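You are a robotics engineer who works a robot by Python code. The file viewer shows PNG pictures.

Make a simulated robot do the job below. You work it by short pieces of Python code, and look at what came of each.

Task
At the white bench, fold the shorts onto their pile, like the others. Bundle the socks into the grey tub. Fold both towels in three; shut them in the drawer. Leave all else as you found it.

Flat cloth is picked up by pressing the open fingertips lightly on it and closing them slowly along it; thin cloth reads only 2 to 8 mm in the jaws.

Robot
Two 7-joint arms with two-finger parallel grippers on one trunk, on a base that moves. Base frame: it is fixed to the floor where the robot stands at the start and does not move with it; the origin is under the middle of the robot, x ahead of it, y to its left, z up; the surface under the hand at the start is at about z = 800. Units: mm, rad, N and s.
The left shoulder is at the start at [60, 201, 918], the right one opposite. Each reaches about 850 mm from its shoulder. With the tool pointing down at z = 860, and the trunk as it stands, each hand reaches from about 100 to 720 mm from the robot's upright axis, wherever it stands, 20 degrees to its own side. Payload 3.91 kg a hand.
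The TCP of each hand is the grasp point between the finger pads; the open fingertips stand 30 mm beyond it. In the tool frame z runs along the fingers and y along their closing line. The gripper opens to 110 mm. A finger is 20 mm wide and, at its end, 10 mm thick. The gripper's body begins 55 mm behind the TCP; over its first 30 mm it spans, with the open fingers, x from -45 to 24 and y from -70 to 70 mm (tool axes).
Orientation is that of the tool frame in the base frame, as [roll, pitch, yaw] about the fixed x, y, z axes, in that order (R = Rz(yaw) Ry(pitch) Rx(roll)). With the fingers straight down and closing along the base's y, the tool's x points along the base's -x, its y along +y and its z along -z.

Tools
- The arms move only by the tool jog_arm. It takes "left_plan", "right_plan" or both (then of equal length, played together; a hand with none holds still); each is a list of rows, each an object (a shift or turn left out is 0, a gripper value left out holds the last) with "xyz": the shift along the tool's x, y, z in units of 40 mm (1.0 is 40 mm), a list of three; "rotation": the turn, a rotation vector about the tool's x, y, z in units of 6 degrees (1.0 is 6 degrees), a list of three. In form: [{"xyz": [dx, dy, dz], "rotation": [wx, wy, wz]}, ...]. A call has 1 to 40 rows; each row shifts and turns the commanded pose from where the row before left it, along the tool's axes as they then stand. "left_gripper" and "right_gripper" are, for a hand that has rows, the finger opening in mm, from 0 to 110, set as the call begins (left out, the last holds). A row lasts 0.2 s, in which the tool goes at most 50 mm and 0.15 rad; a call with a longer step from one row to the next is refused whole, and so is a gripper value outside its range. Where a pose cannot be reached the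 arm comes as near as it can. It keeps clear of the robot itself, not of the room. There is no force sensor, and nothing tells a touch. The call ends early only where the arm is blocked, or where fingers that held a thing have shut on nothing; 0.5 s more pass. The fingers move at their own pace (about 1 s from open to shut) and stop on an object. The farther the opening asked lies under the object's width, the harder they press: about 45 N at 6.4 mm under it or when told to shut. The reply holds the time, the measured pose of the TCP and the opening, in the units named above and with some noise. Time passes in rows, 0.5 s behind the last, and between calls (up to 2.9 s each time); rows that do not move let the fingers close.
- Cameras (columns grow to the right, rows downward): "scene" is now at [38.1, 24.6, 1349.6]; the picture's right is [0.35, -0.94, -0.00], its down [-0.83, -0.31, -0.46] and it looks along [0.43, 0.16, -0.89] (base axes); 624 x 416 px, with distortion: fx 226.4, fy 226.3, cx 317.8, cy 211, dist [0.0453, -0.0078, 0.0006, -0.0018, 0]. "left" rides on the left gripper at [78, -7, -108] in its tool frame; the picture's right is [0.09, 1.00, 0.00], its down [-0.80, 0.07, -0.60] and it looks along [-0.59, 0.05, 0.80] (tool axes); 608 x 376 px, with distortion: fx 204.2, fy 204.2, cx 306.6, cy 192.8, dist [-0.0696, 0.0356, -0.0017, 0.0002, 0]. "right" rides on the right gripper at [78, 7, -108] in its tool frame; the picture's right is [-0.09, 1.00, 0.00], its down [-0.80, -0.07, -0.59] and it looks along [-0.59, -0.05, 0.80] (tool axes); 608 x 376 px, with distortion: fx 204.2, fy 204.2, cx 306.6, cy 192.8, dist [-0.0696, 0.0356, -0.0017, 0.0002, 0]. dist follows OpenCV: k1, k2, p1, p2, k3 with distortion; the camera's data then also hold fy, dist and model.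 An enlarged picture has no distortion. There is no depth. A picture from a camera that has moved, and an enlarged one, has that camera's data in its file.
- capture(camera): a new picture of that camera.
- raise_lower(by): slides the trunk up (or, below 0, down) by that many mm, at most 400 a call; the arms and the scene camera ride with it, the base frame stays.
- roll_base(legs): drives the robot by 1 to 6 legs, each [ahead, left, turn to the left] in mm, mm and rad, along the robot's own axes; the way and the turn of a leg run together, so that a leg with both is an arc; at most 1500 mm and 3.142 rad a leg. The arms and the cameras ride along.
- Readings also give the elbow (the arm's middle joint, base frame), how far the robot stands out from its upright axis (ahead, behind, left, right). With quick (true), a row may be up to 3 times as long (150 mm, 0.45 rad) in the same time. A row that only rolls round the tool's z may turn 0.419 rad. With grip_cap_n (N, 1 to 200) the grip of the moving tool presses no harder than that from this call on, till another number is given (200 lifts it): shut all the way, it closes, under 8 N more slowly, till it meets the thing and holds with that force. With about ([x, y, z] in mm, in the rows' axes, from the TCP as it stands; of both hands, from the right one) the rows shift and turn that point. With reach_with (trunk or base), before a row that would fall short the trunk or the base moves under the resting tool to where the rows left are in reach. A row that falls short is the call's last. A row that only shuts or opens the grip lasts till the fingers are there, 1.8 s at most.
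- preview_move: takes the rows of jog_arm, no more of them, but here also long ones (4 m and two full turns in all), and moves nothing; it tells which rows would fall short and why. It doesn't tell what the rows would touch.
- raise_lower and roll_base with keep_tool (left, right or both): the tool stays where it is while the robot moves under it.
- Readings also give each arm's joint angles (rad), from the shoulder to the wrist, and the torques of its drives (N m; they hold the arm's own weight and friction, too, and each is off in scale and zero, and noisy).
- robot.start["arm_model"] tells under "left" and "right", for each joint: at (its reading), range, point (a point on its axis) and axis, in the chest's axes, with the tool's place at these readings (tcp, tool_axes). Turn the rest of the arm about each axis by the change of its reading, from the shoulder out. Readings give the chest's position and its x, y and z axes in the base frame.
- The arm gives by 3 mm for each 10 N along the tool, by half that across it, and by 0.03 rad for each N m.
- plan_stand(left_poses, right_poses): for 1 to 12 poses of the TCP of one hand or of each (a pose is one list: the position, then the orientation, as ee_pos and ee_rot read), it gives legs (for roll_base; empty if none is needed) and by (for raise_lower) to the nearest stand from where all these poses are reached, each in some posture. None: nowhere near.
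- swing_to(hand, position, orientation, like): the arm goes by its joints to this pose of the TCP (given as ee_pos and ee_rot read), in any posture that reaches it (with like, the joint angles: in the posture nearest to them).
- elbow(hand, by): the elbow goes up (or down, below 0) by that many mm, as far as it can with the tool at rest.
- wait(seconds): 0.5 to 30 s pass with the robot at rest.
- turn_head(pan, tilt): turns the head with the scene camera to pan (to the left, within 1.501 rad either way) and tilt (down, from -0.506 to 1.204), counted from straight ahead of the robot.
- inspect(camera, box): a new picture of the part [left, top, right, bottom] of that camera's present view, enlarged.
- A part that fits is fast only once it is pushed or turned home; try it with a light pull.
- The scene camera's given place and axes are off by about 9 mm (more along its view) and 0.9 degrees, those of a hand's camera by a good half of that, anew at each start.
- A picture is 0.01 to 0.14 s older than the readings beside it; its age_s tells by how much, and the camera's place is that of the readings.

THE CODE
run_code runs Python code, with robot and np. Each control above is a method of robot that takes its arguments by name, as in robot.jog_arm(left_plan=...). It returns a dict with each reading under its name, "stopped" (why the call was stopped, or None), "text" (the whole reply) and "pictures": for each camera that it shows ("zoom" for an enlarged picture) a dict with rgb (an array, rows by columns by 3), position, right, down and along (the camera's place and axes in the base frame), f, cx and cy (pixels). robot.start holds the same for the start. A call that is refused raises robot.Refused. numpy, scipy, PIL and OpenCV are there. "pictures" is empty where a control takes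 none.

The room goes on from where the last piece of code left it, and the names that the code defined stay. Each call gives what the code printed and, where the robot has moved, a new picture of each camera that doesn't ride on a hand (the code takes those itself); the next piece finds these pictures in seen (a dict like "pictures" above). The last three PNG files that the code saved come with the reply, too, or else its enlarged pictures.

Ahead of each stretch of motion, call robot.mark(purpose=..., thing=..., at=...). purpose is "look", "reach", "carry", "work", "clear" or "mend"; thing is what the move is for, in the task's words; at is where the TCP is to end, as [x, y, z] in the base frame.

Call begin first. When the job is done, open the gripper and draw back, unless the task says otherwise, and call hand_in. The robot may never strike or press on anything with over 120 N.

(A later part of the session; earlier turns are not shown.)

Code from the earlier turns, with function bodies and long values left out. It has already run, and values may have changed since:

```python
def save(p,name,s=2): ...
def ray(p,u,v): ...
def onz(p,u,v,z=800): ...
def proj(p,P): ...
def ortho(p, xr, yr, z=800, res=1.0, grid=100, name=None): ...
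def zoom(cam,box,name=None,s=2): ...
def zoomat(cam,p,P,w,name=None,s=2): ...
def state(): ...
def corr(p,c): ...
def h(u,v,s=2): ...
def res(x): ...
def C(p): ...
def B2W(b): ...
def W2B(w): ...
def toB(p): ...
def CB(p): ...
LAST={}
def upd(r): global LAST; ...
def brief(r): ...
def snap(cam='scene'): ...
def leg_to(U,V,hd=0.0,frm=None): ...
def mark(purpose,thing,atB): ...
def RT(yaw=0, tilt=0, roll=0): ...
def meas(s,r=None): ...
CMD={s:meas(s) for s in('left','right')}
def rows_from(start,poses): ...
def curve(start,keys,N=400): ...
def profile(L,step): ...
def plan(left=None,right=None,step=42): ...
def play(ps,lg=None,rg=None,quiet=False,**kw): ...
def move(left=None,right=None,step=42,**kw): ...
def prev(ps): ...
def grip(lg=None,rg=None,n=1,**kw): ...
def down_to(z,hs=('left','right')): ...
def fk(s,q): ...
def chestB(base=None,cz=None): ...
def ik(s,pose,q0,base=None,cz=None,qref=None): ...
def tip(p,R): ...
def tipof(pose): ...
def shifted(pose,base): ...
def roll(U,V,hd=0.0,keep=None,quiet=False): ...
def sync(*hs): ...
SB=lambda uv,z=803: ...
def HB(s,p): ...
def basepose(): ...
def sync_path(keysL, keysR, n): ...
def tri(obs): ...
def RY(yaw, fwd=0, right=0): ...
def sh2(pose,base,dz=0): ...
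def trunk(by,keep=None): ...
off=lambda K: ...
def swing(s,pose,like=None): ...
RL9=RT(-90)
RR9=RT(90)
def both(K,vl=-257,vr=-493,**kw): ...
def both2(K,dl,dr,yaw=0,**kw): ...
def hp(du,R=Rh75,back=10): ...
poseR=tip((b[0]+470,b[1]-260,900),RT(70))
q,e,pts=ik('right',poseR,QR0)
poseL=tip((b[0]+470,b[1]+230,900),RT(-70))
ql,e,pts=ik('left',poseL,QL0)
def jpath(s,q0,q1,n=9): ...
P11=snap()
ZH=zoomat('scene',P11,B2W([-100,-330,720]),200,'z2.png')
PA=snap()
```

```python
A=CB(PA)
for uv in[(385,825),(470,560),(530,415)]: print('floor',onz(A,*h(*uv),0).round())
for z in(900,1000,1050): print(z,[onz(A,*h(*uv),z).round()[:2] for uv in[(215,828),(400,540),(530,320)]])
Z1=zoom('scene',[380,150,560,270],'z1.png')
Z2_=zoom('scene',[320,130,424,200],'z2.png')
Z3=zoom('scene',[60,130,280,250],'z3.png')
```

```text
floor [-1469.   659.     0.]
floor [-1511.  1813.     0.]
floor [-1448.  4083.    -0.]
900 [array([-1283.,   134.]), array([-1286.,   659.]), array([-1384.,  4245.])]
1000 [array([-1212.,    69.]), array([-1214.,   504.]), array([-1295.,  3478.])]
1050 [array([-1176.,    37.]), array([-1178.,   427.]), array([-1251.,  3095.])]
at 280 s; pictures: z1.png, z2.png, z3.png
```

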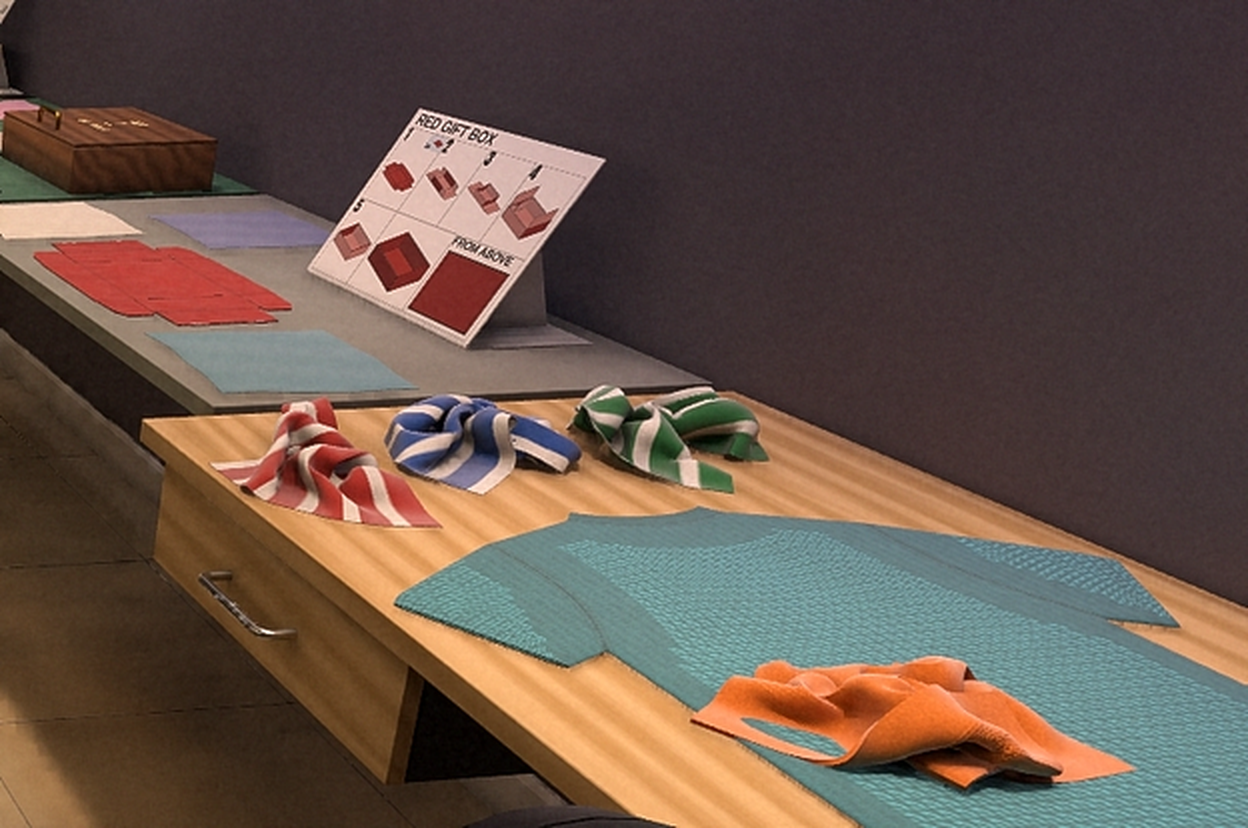

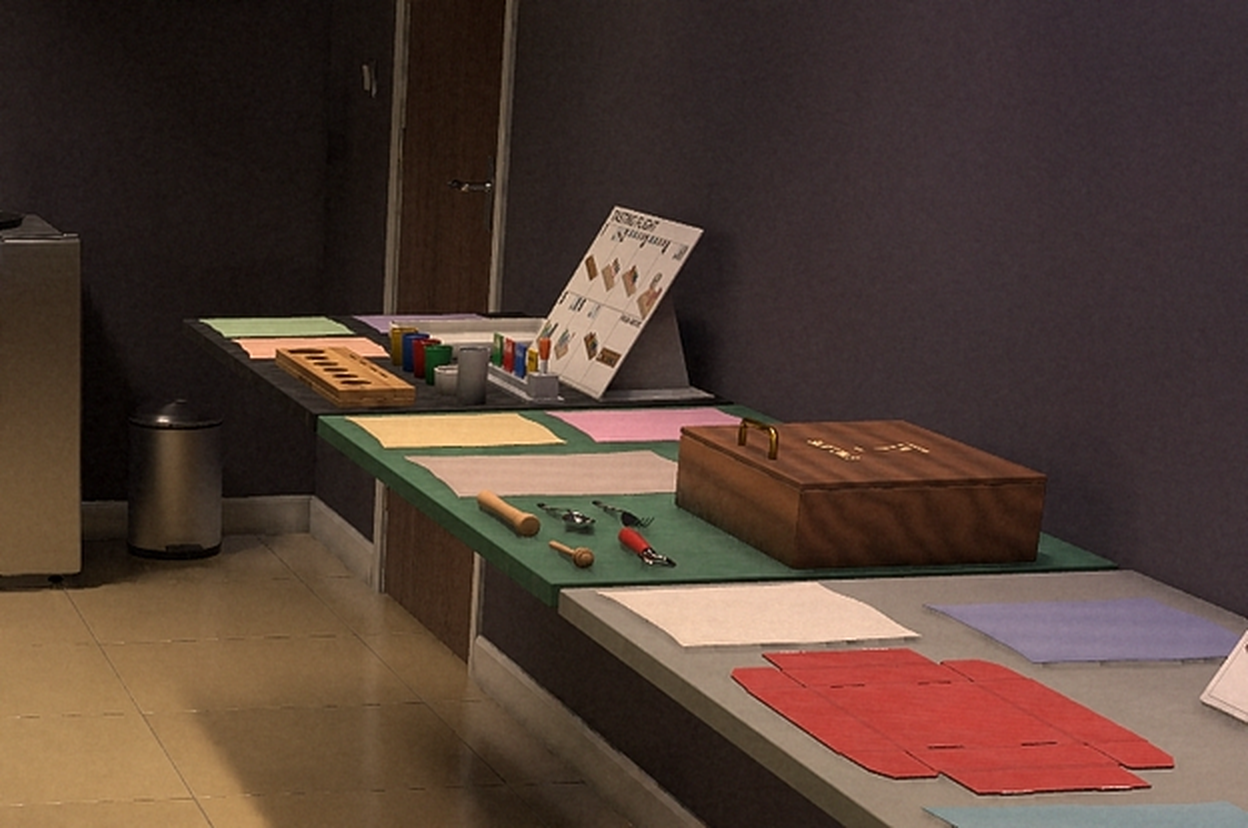

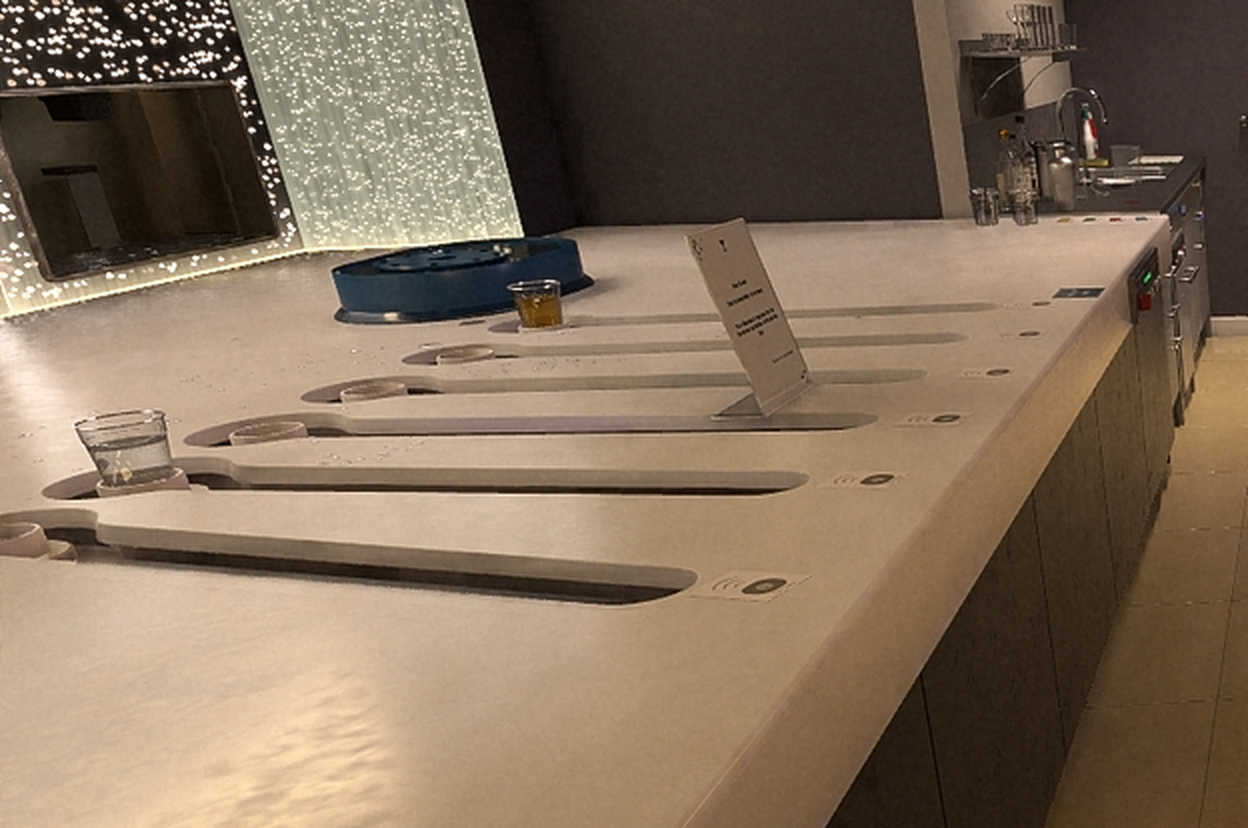

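```python
upd(robot.turn_head(pan=-1.5,tilt=0.55))
PB=snap(); save(PB,'a.png')
```

```text
at 283 s; pictures: scene, a.png
```

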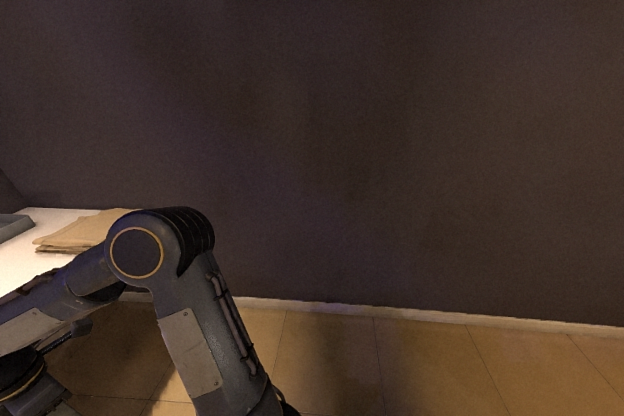

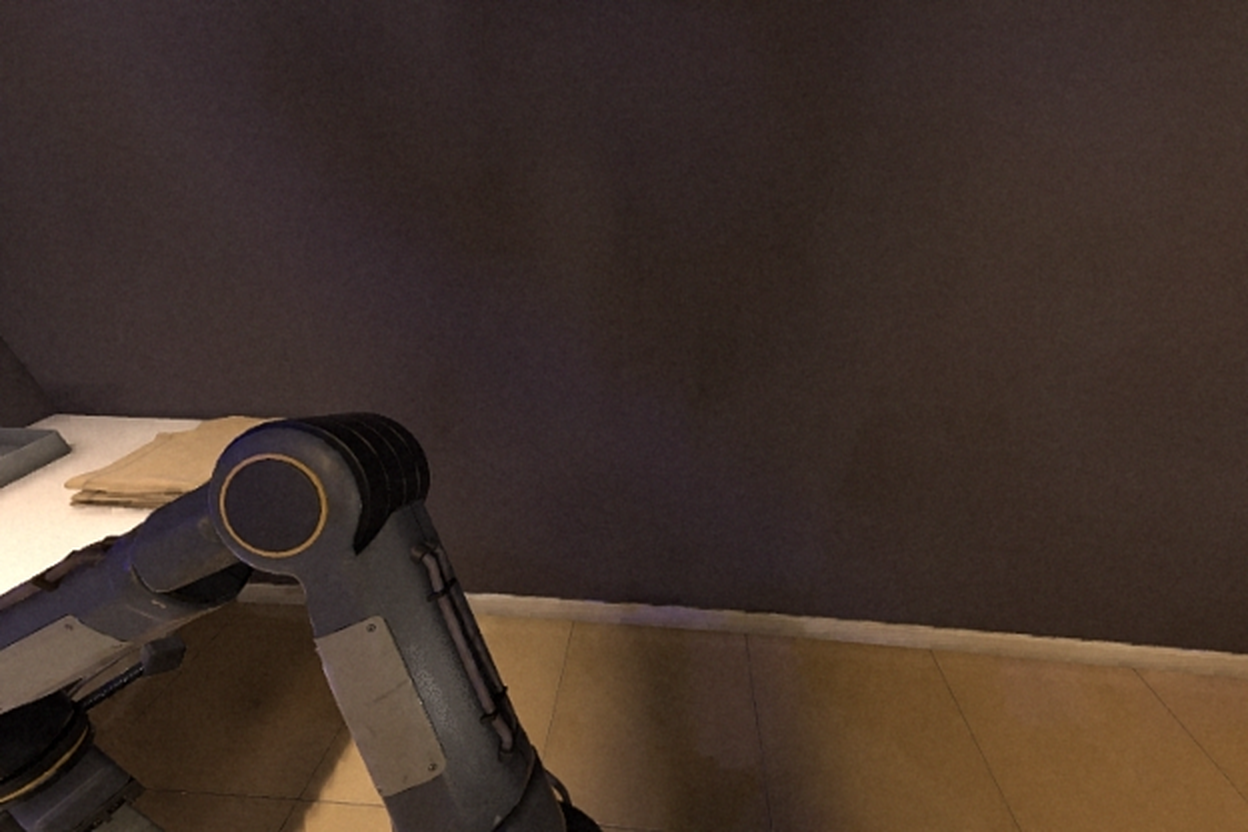

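```python
upd(robot.turn_head(pan=0.0,tilt=0.9))
def onU(p,u,v,U):
    r=ray(p,u,v); o=np.array(p['position']); return o+(U-o[0])/r[0]*r
def onV(p,u,v,V):
    r=ray(p,u,v); o=np.array(p['position']); return o+(V-o[1])/r[1]*r
Z=CB(ZH)
print('front top',onU(Z,*h(1016,569),-278).round(),onU(Z,*h(600,571),-278).round(),'front low',onU(Z,*h(982,690),-278).round(),onU(Z,*h(222,690),-278).round(),'bar',onU(Z,*h(600,682),-312).round())
zt=onU(Z,*h(600,571),-278)[2]
print('inner edge',onz(Z,*h(600,546),zt).round())
for z in(750,760): print('sides',z,[onz(Z,*h(*uv),z).round() for uv in[(222,546),(292,280),(968,545),(926,275)]])
for z in(640,650,660): print('floor',z,[onz(Z,*h(*uv),z).round() for uv in[(287,545),(322,380),(931,545),(908,380),(345,258)]])
print('towel',[onz(Z,*h(*uv),z).round() for uv,z in[((491,152),808),((879,155),808),((510,28),814),((869,30),814),((499,121),817),((877,119),817)]])
```

```text
front top [-278. -560.  765.] [-278. -316.  764.] front low [-278. -561.  634.] [-278.  -58.  637.] bar [-312. -313.  697.]
inner edge [-259. -315.  764.]
sides 750 [array([-247.,  -82.,  750.]), array([ -1., -83., 750.]), array([-248., -538.,  750.]), array([   0., -538.,  750.])]
sides 760 [array([-255.,  -86.,  760.]), array([-13., -87., 760.]), array([-256., -536.,  760.]), array([ -11., -536.,  760.])]
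floor 640 [array([-158.,  -81.,  640.]), array([  9., -80., 640.]), array([-160., -539.,  640.]), array([   6., -539.,  640.]), array([155., -76., 640.])]
floor 650 [array([-166.,  -85.,  650.]), array([ -1., -84., 650.]), array([-168., -537.,  650.]), array([  -4., -537.,  650.]), array([143., -80., 650.])]
floor 660 [array([-174.,  -89.,  660.]), array([-12., -87., 660.]), array([-176., -535.,  660.]), array([ -15., -535.,  660.]), array([131., -84., 660.])]
towel [array([  68., -227.,  808.]), array([  62., -504.,  808.]), array([ 218., -230.,  814.]), array([ 212., -508.,  814.]), array([  92., -232.,  817.]), array([  92., -504.,  817.])]
at 285 s; pictures: scene
```

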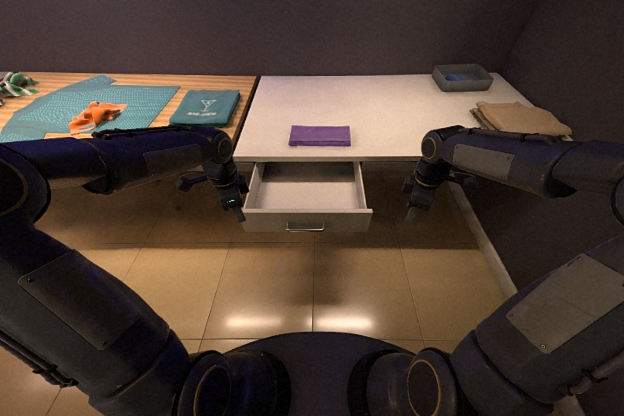

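```python
mark('reach','towel',[142,-254,838])
roll(-540,-345,0); sync()
move(left=[tip((90,-230,880),RL9),tip((140,-255,845),RL9)],right=[tip((90,-510,880),RR9),tip((138,-481,845),RR9)],lg=50,rg=50,grip_cap_n=45)
P12=snap();ZH=zoomat('scene',P12,B2W([0,-340,760]),220,'z2.png')
HR=snap('right');HL=snap('left');save(HR,'r.png');save(HL,'l.png')
```

```text
base [-5.41492e+02 -3.45363e+02  1.00000e-03] stopped None t 286.8 [530.0, 290.0, 390.0, 410.0]
left [ -70.8 -116.4  930.9] err [-0.9 -0.8  1.9]
right [ -71.4 -606.6  930.9] err [-1.3 -0.5  2.1]
left [ 141.3 -255.6  875. ] err [ 1.3 -0.6  0. ] rot [ 0.1 -0.1  0.2] w 49.6 elb [-160. -163. 1097.] tq [-7.45, -25.71, 2.43, -6.68]
right [ 139.1 -481.1  874.9] err [ 1.1 -0.1 -0.1] rot [ 0.   0.2 -0. ] w 50.0 elb [-163. -564. 1106.] tq [-6.22, -18.3, 2.83, -6.27]
t 289.7 chest z 990.9
at 290 s; pictures: scene, z2.png, r.png, l.png
```

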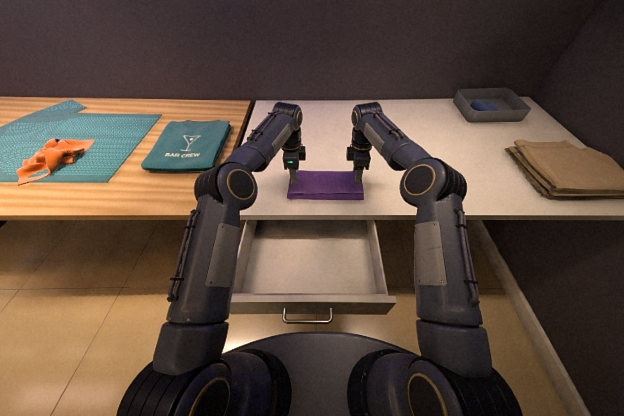

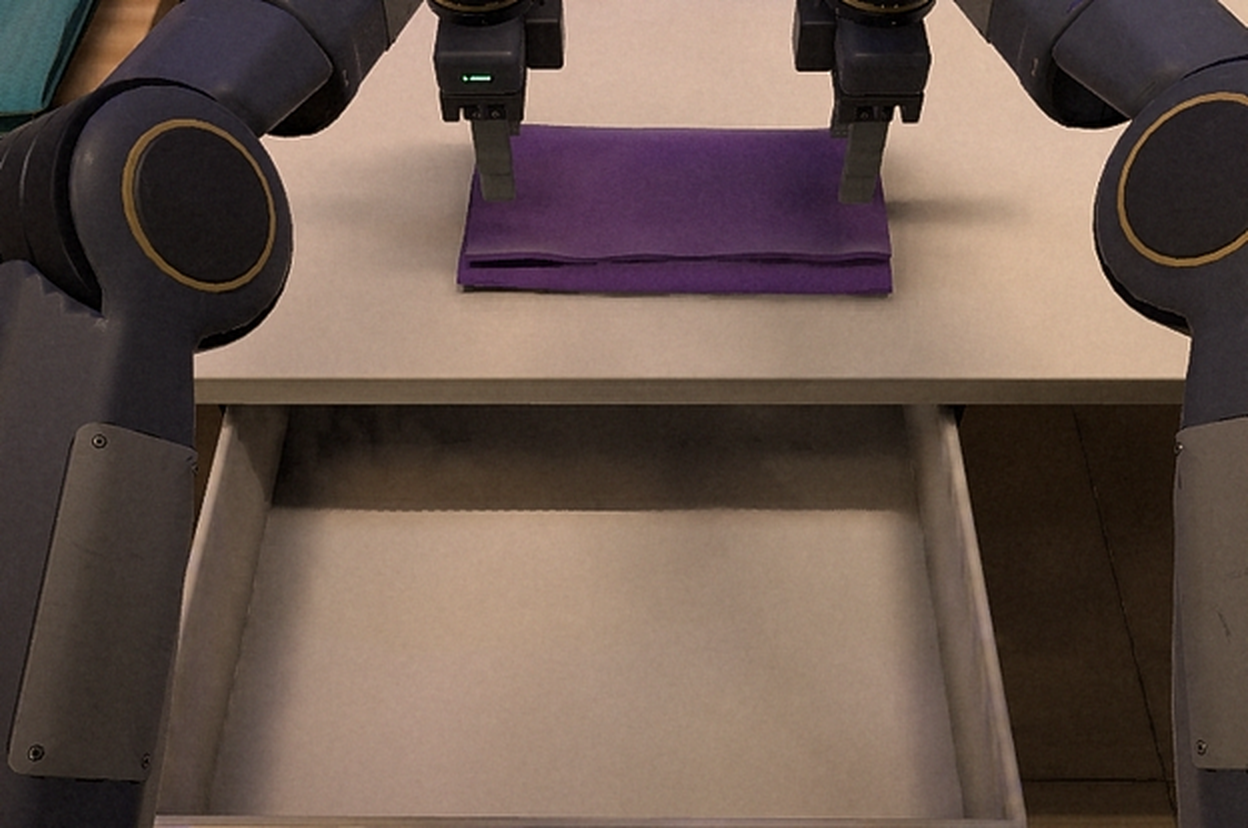

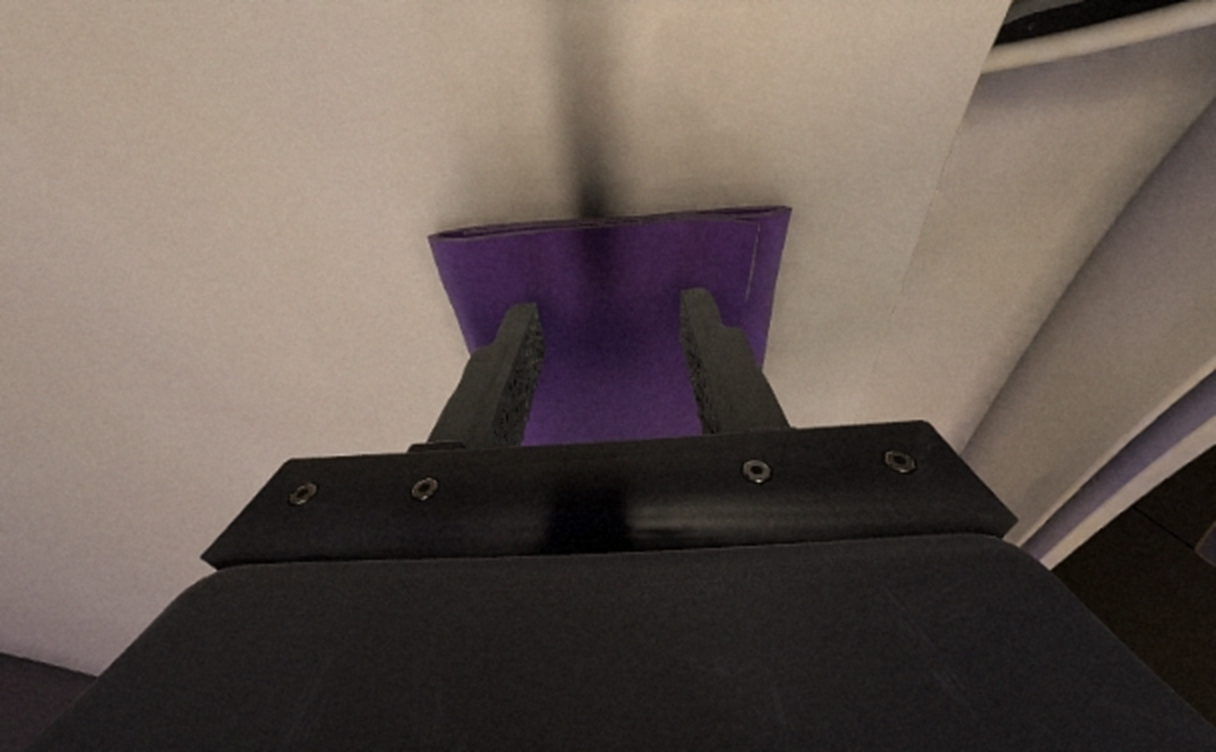

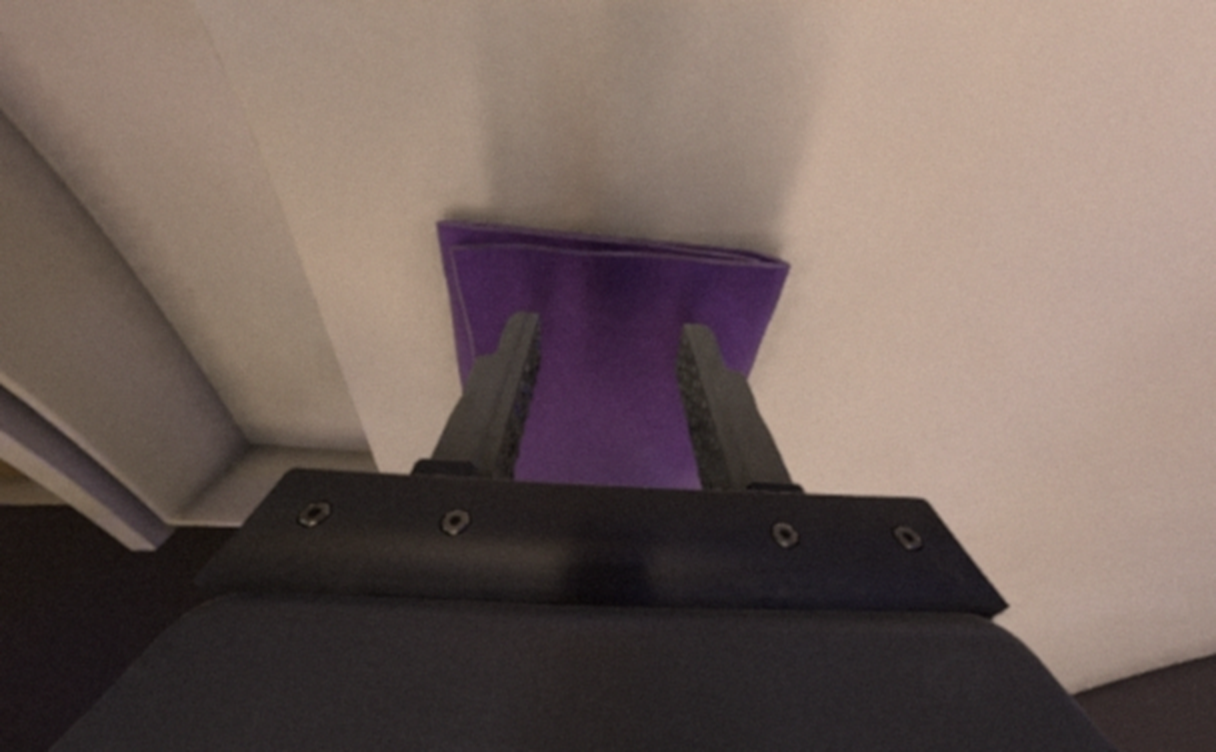

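```python
print(CMD)
print(meas('left'),meas('right'))
P=snap('scene'); save(P,'s.png')
PL=snap('left'); save(PL,'l.png')
PR=snap('right'); save(PR,'r.png')
```

```text
{'left': (array([ 140., -255.,  875.]), array([[-3.33066907e-16,  1.00000000e+00,  0.00000000e+00],
       [ 1.00000000e+00,  3.33066907e-16,  0.00000000e+00],
       [ 0.00000000e+00,  0.00000000e+00, -1.00000000e+00]])), 'right': (array([ 138., -481.,  875.]), array([[-3.33066907e-16, -1.00000000e+00,  0.00000000e+00],
       [-1.00000000e+00,  3.33066907e-16,  0.00000000e+00],
       [-0.00000000e+00,  0.00000000e+00, -1.00000000e+00]]))}
(array([ 141.30885016, -255.55668425,  875.        ]), array([[-0.0033885 ,  0.999993  ,  0.00158587],
       [ 0.99999226,  0.00338532,  0.00200538],
       [ 0.002     ,  0.00159265, -0.99999673]])) (array([ 139.14340396, -481.12193167,  874.9       ]), array([[-1.88337138e-05, -9.99993546e-01, -3.59264586e-03],
       [-1.00000000e+00,  1.88335922e-05,  6.76628639e-08],
       [ 0.00000000e+00,  3.59264586e-03, -9.99993546e-01]]))
at 290 s; pictures: s.png, l.png, r.png
```

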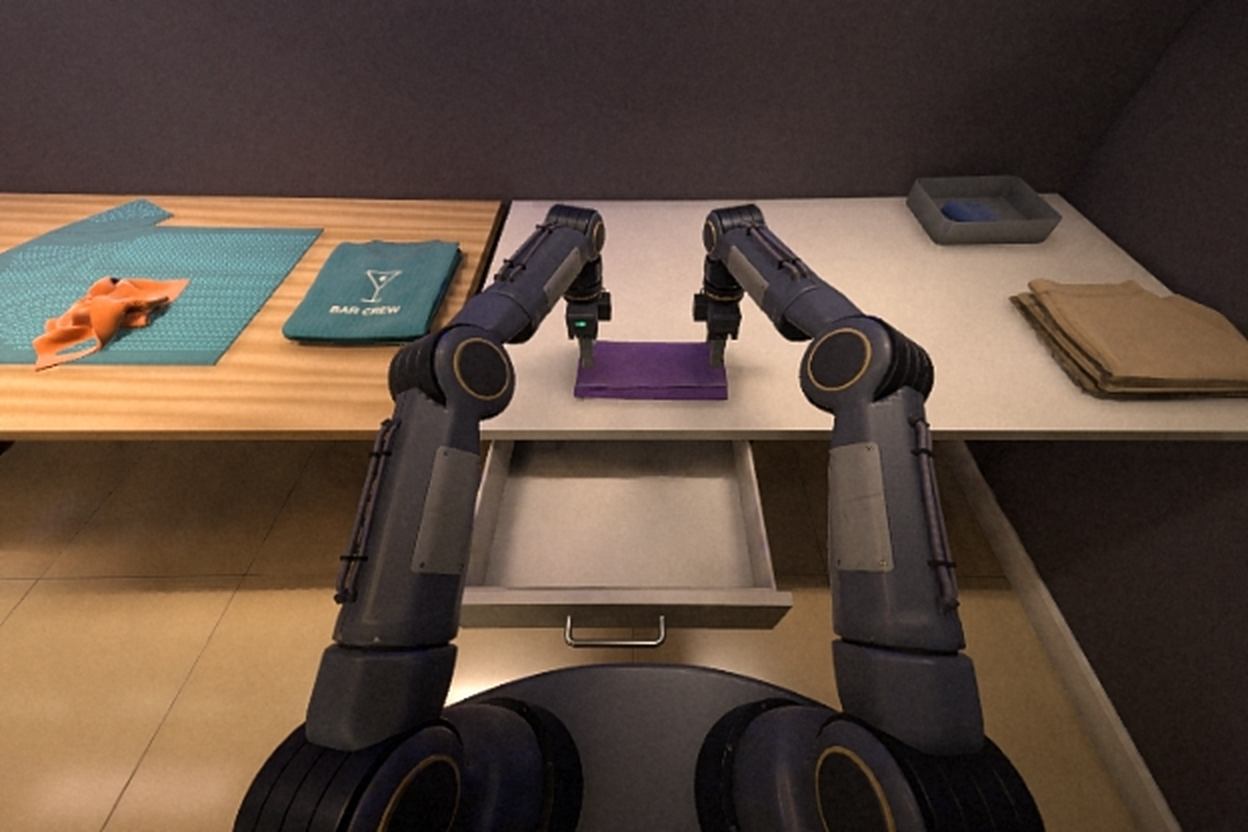

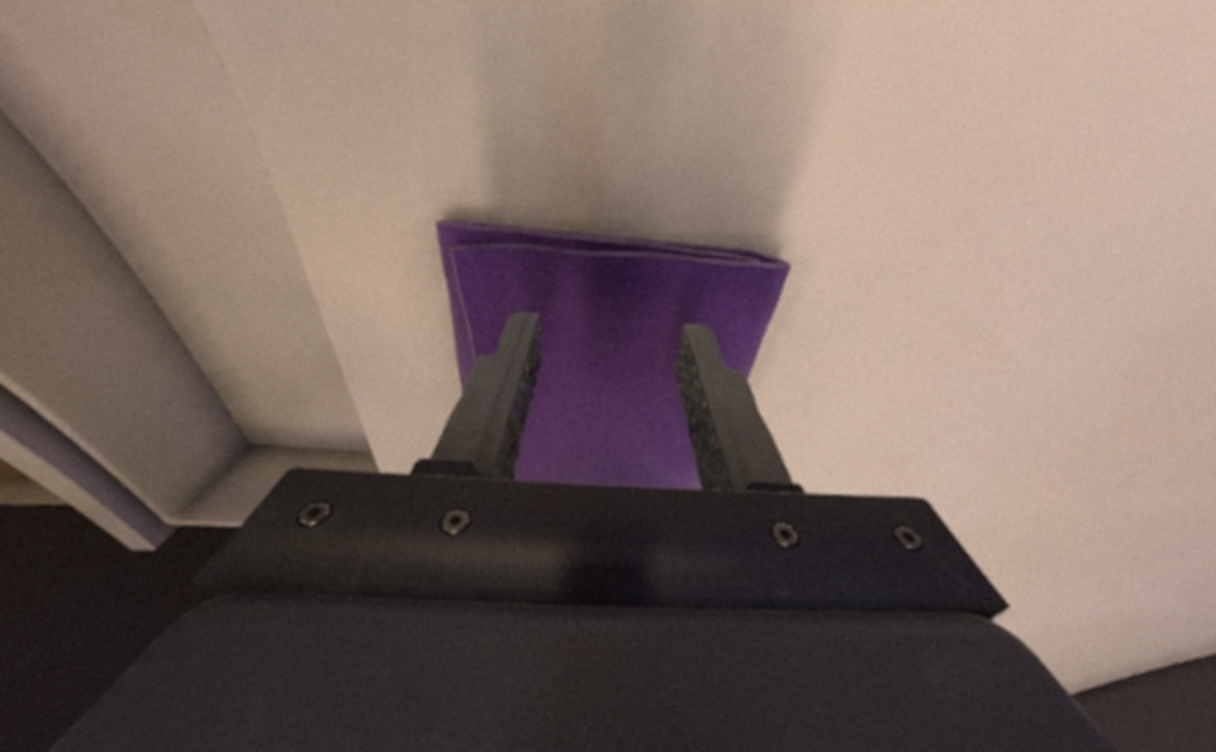

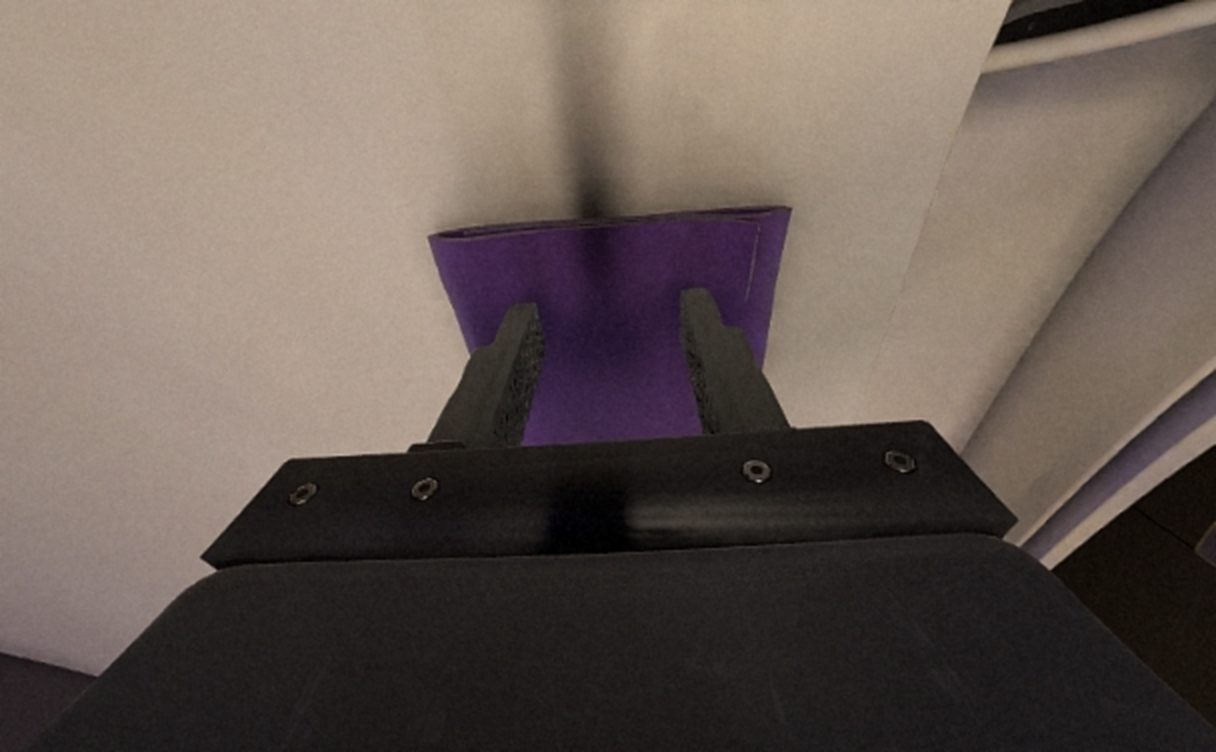

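```python
mark('reach','folded purple towel',(140,-255,836))
r=move(left=[tip((140,-255,816),RL9),tip((140,-255,806),RL9)],right=[tip((138,-481,816),RR9),tip((138,-481,806),RR9)],step=30)
print(meas('left')[0],meas('right')[0])
PL=snap('left'); save(PL,'l.png')
PR=snap('right'); save(PR,'r.png')
```

```text
left [ 140.3 -255.2  839.8] err [ 0.3 -0.2  3.8] rot [ 0.  -0.2  0.3] w 49.6 elb [-156. -159. 1087.] tq [-6.38, -19.73, 1.63, -5.24]
right [ 139.  -481.3  840.4] err [ 1.  -0.3  4.4] rot [-0.  -0.2 -0.1] w 49.6 elb [-159. -568. 1095.] tq [-4.95, -12.51, 2.43, -3.93]
t 290.8 chest z 991.4
[ 140.30307411 -255.15867102  839.8       ] [ 138.96880917 -481.26163371  840.4       ]
at 291 s; pictures: scene, l.png, r.png
```

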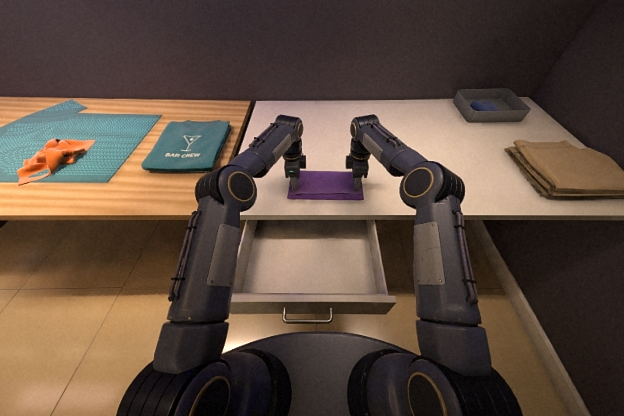

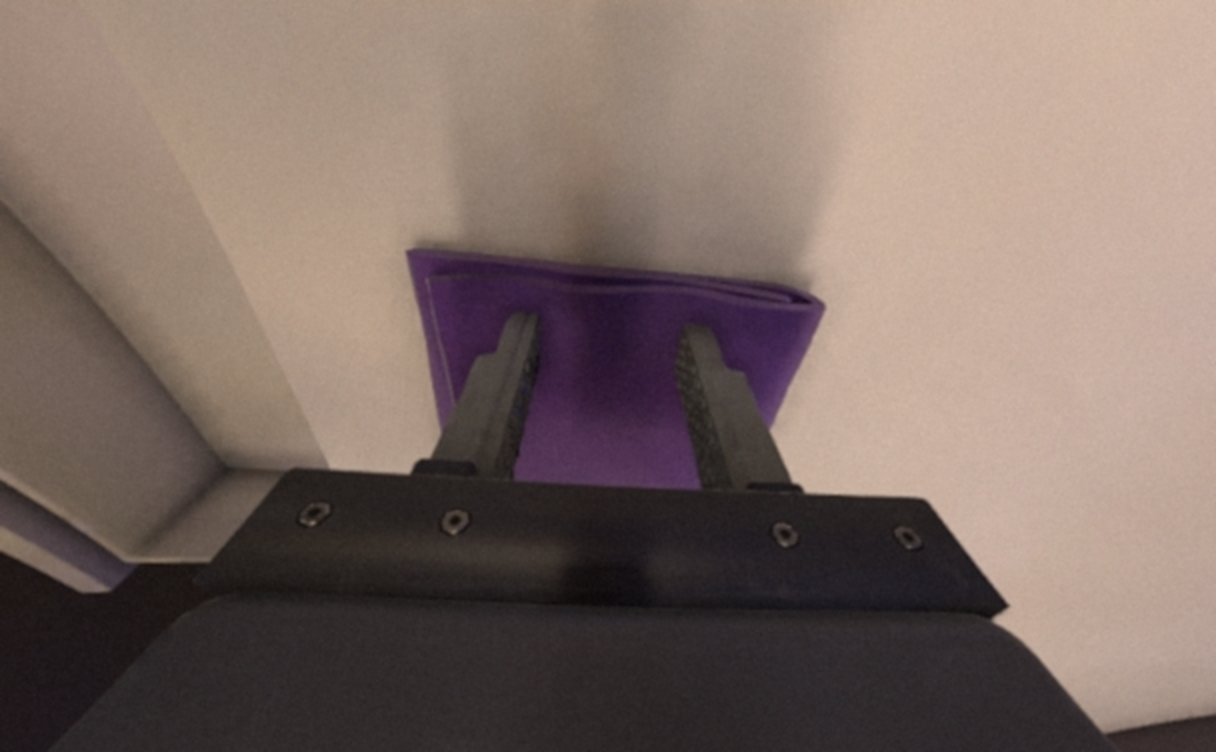

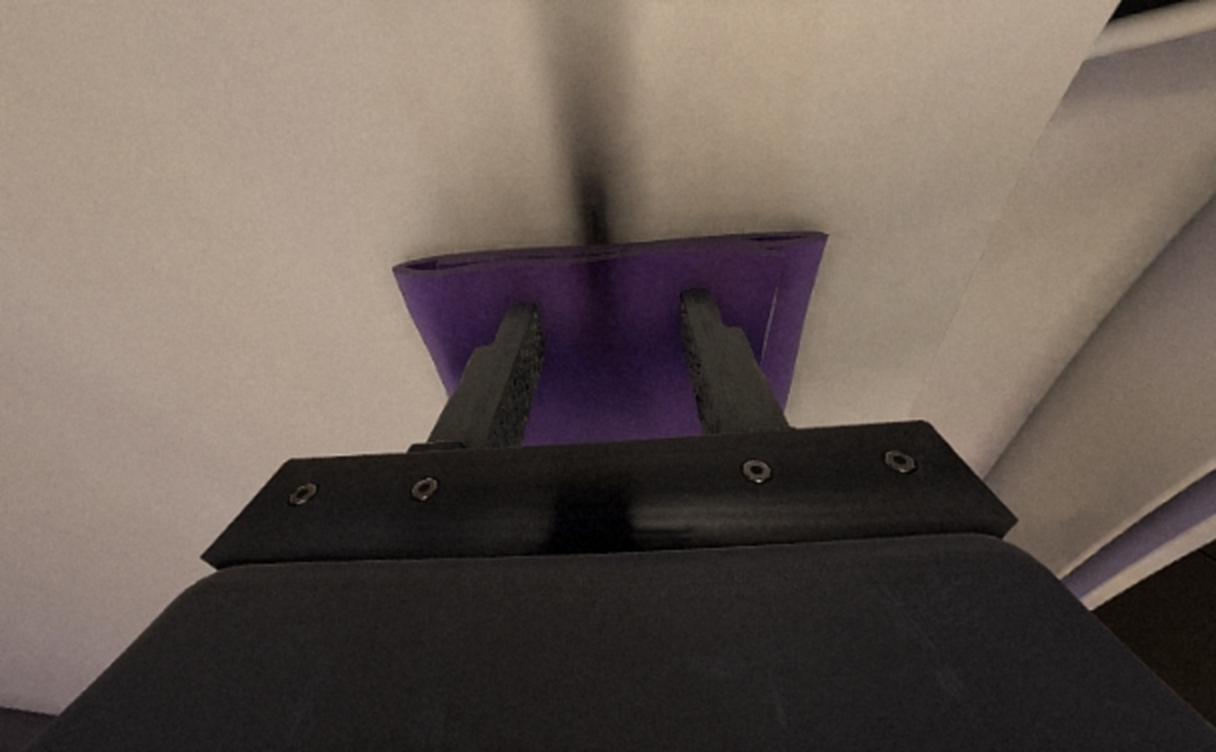

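```python
r=grip(0,0,n=3,grip_cap_n=7.9)
PL=snap('left'); save(PL,'l.png')
PR=snap('right'); save(PR,'r.png')
```

```text
left [ 141.1 -255.3  840.4] err [ 1.1 -0.3  4.4] rot [-0.3 -0.   0.2] w 20.1 elb [-156. -159. 1085.] tq [-5.66, -20.11, 1.26, -4.3]
right [ 138.9 -481.2  840.5] err [ 0.9 -0.2  4.5] rot [ 0.2 -0.3 -0.2] w 25.2 elb [-160. -568. 1095.] tq [-4.82, -12.54, 2.18, -3.75]
t 294.1 chest z 991.0
at 294 s; pictures: scene, l.png, r.png
```

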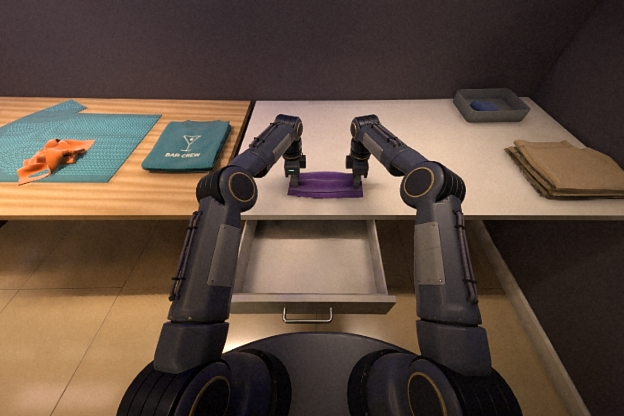

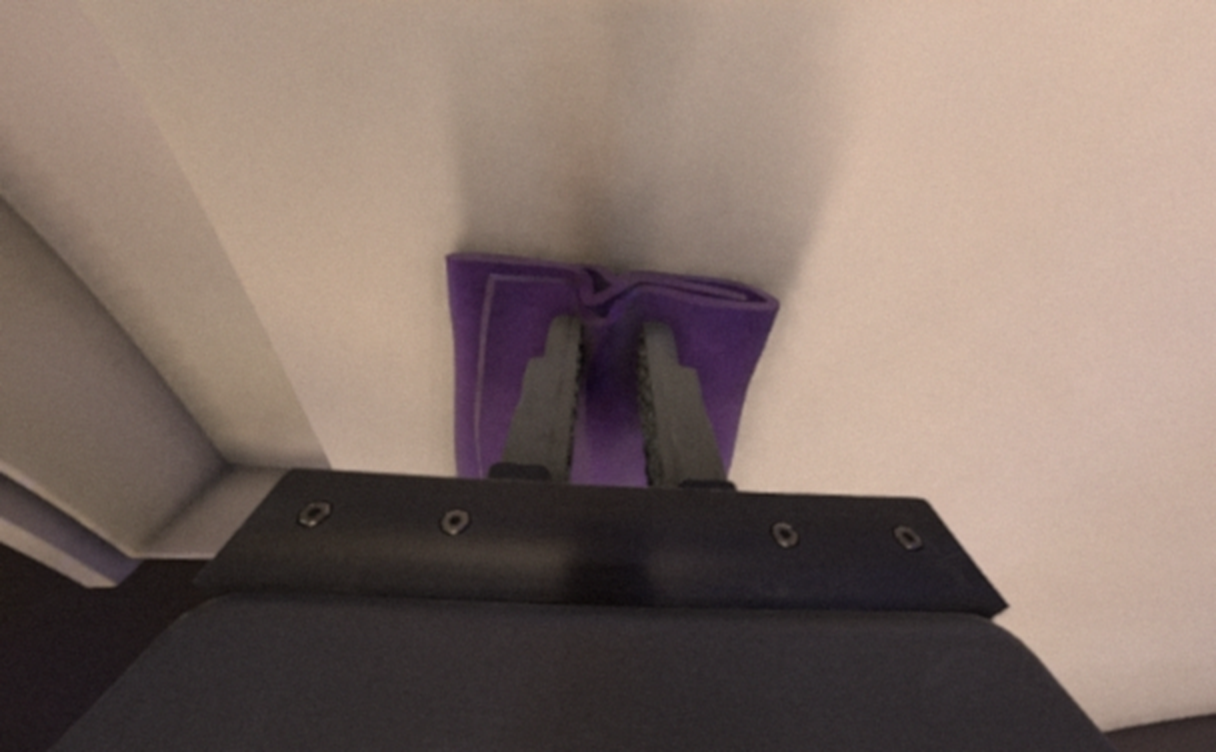

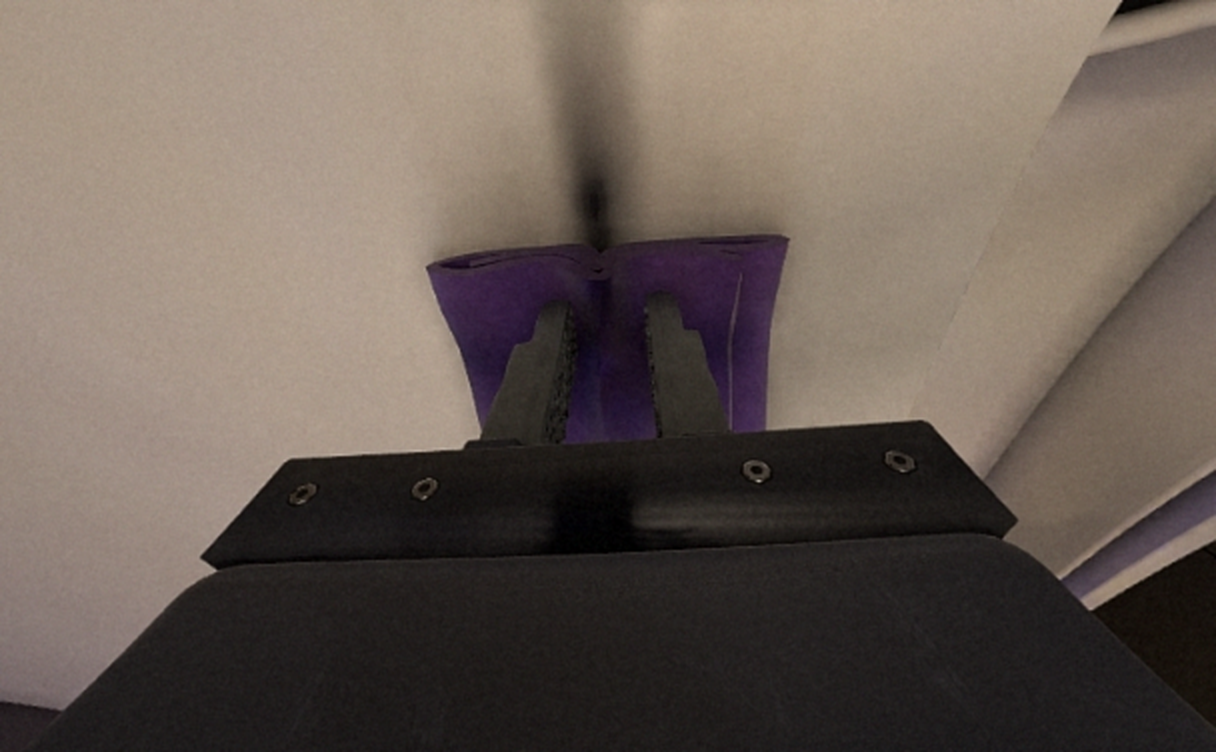

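```python
r=grip(0,0,n=2,grip_cap_n=24)
PL=snap('left'); zoom('left',[220,100,400,220],'l.png')
PR=snap('right'); zoom('right',[210,100,390,220],'r.png')
```

```text
left [ 140.5 -255.3  840.5] err [ 0.5 -0.3  4.5] rot [ 0.  -0.4  0.2] w 12.9 elb [-157. -159. 1087.] tq [-6.18, -19.98, 1.74, -4.11]
right [ 138.9 -481.   841.1] err [0.9 0.  5.1] rot [-0.1 -0.1 -0.1] w 15.3 elb [-160. -567. 1095.] tq [-4.71, -12.32, 1.82, -3.48]
t 295.3 chest z 991.0
at 295 s; pictures: scene, l.png, r.png
```

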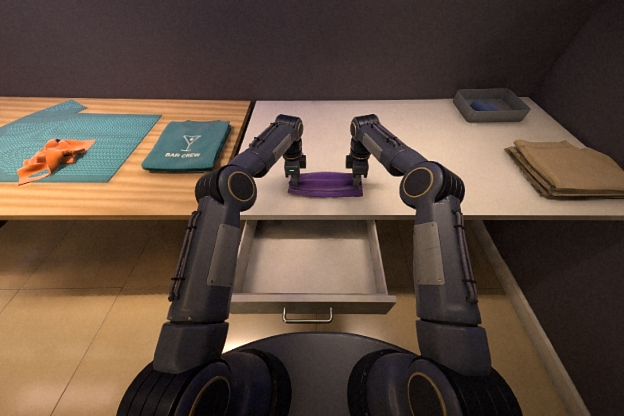

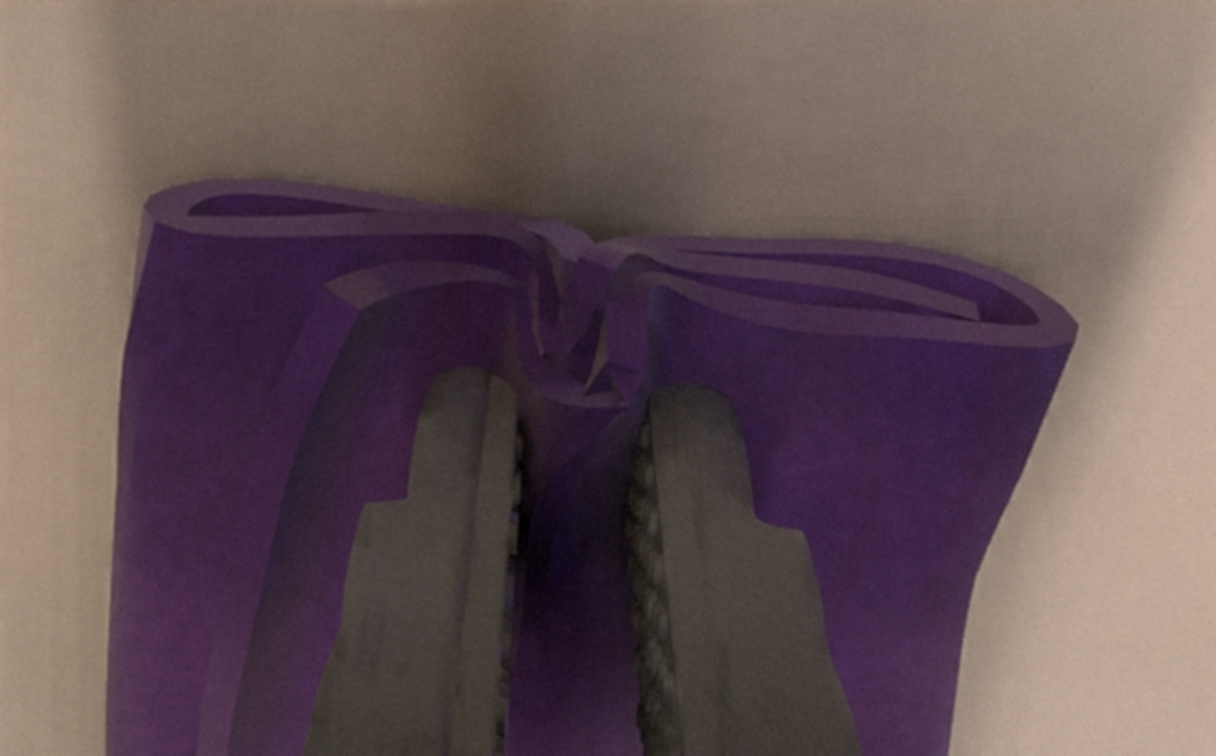

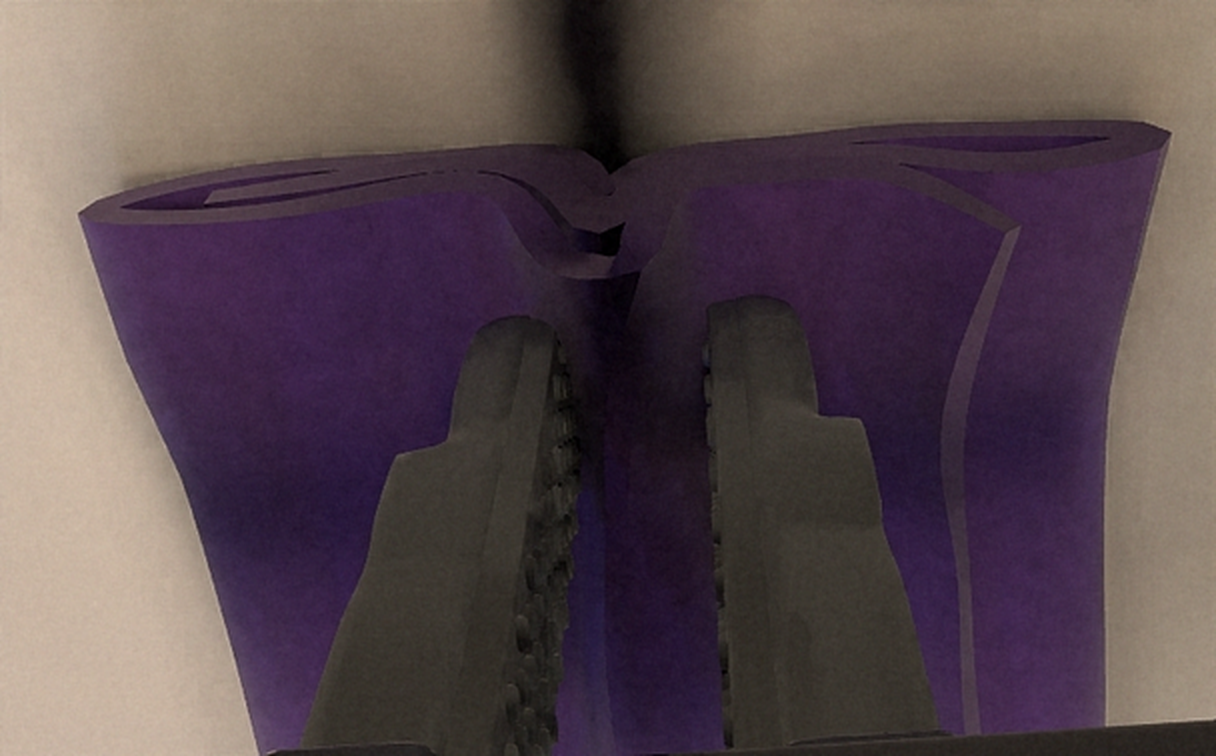

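```python
mark('carry','folded purple towel into the drawer',(-98,-197,690))
K=[(138,0,830),(110,10,862),(30,34,872),(-60,54,862),(-98,58,815),(-98,58,770)]
ps=plan(left=[tip((u+1,-254+dv,z),RL9) for u,dv,z in K],right=[tip((u-1,-482+dv,z),RR9) for u,dv,z in K],step=28)
prev(ps)
```

```text
every row is in reach
at 295 s; pictures: scene
```

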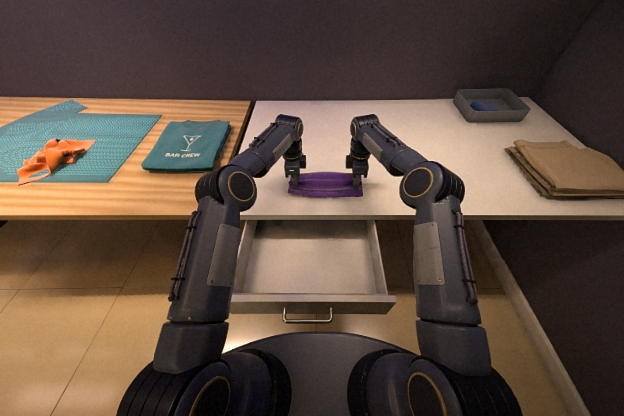

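```python
K2=K+[(-98,58,650)]
ps2=plan(left=[tip((u+1,-254+dv,z),RL9) for u,dv,z in K2],right=[tip((u-1,-482+dv,z),RR9) for u,dv,z in K2],step=40)
prev(ps2)
r=play(ps)
P=snap('scene'); save(P,'s.png')
PL=snap('left'); save(PL,'l.png')
PR=snap('right'); save(PR,'r.png')
```

```text
every row is in reach
left [ -96.3 -196.2  800.6] err [ 0.7 -0.2  0.6] rot [-0.1  0.1 -0.1] w 12.6 elb [-262.  -58. 1234.] tq [-4.67, -16.16, 3.74, -4.89]
right [ -98.3 -423.8  800.3] err [0.7 0.2 0.3] rot [-0. -0. -0.] w 12.6 elb [-240. -602. 1222.] tq [-3.47, -11.96, 3.67, -4.59]
t 299.3 chest z 990.7
at 299 s; pictures: scene, s.png, l.png, r.png
```

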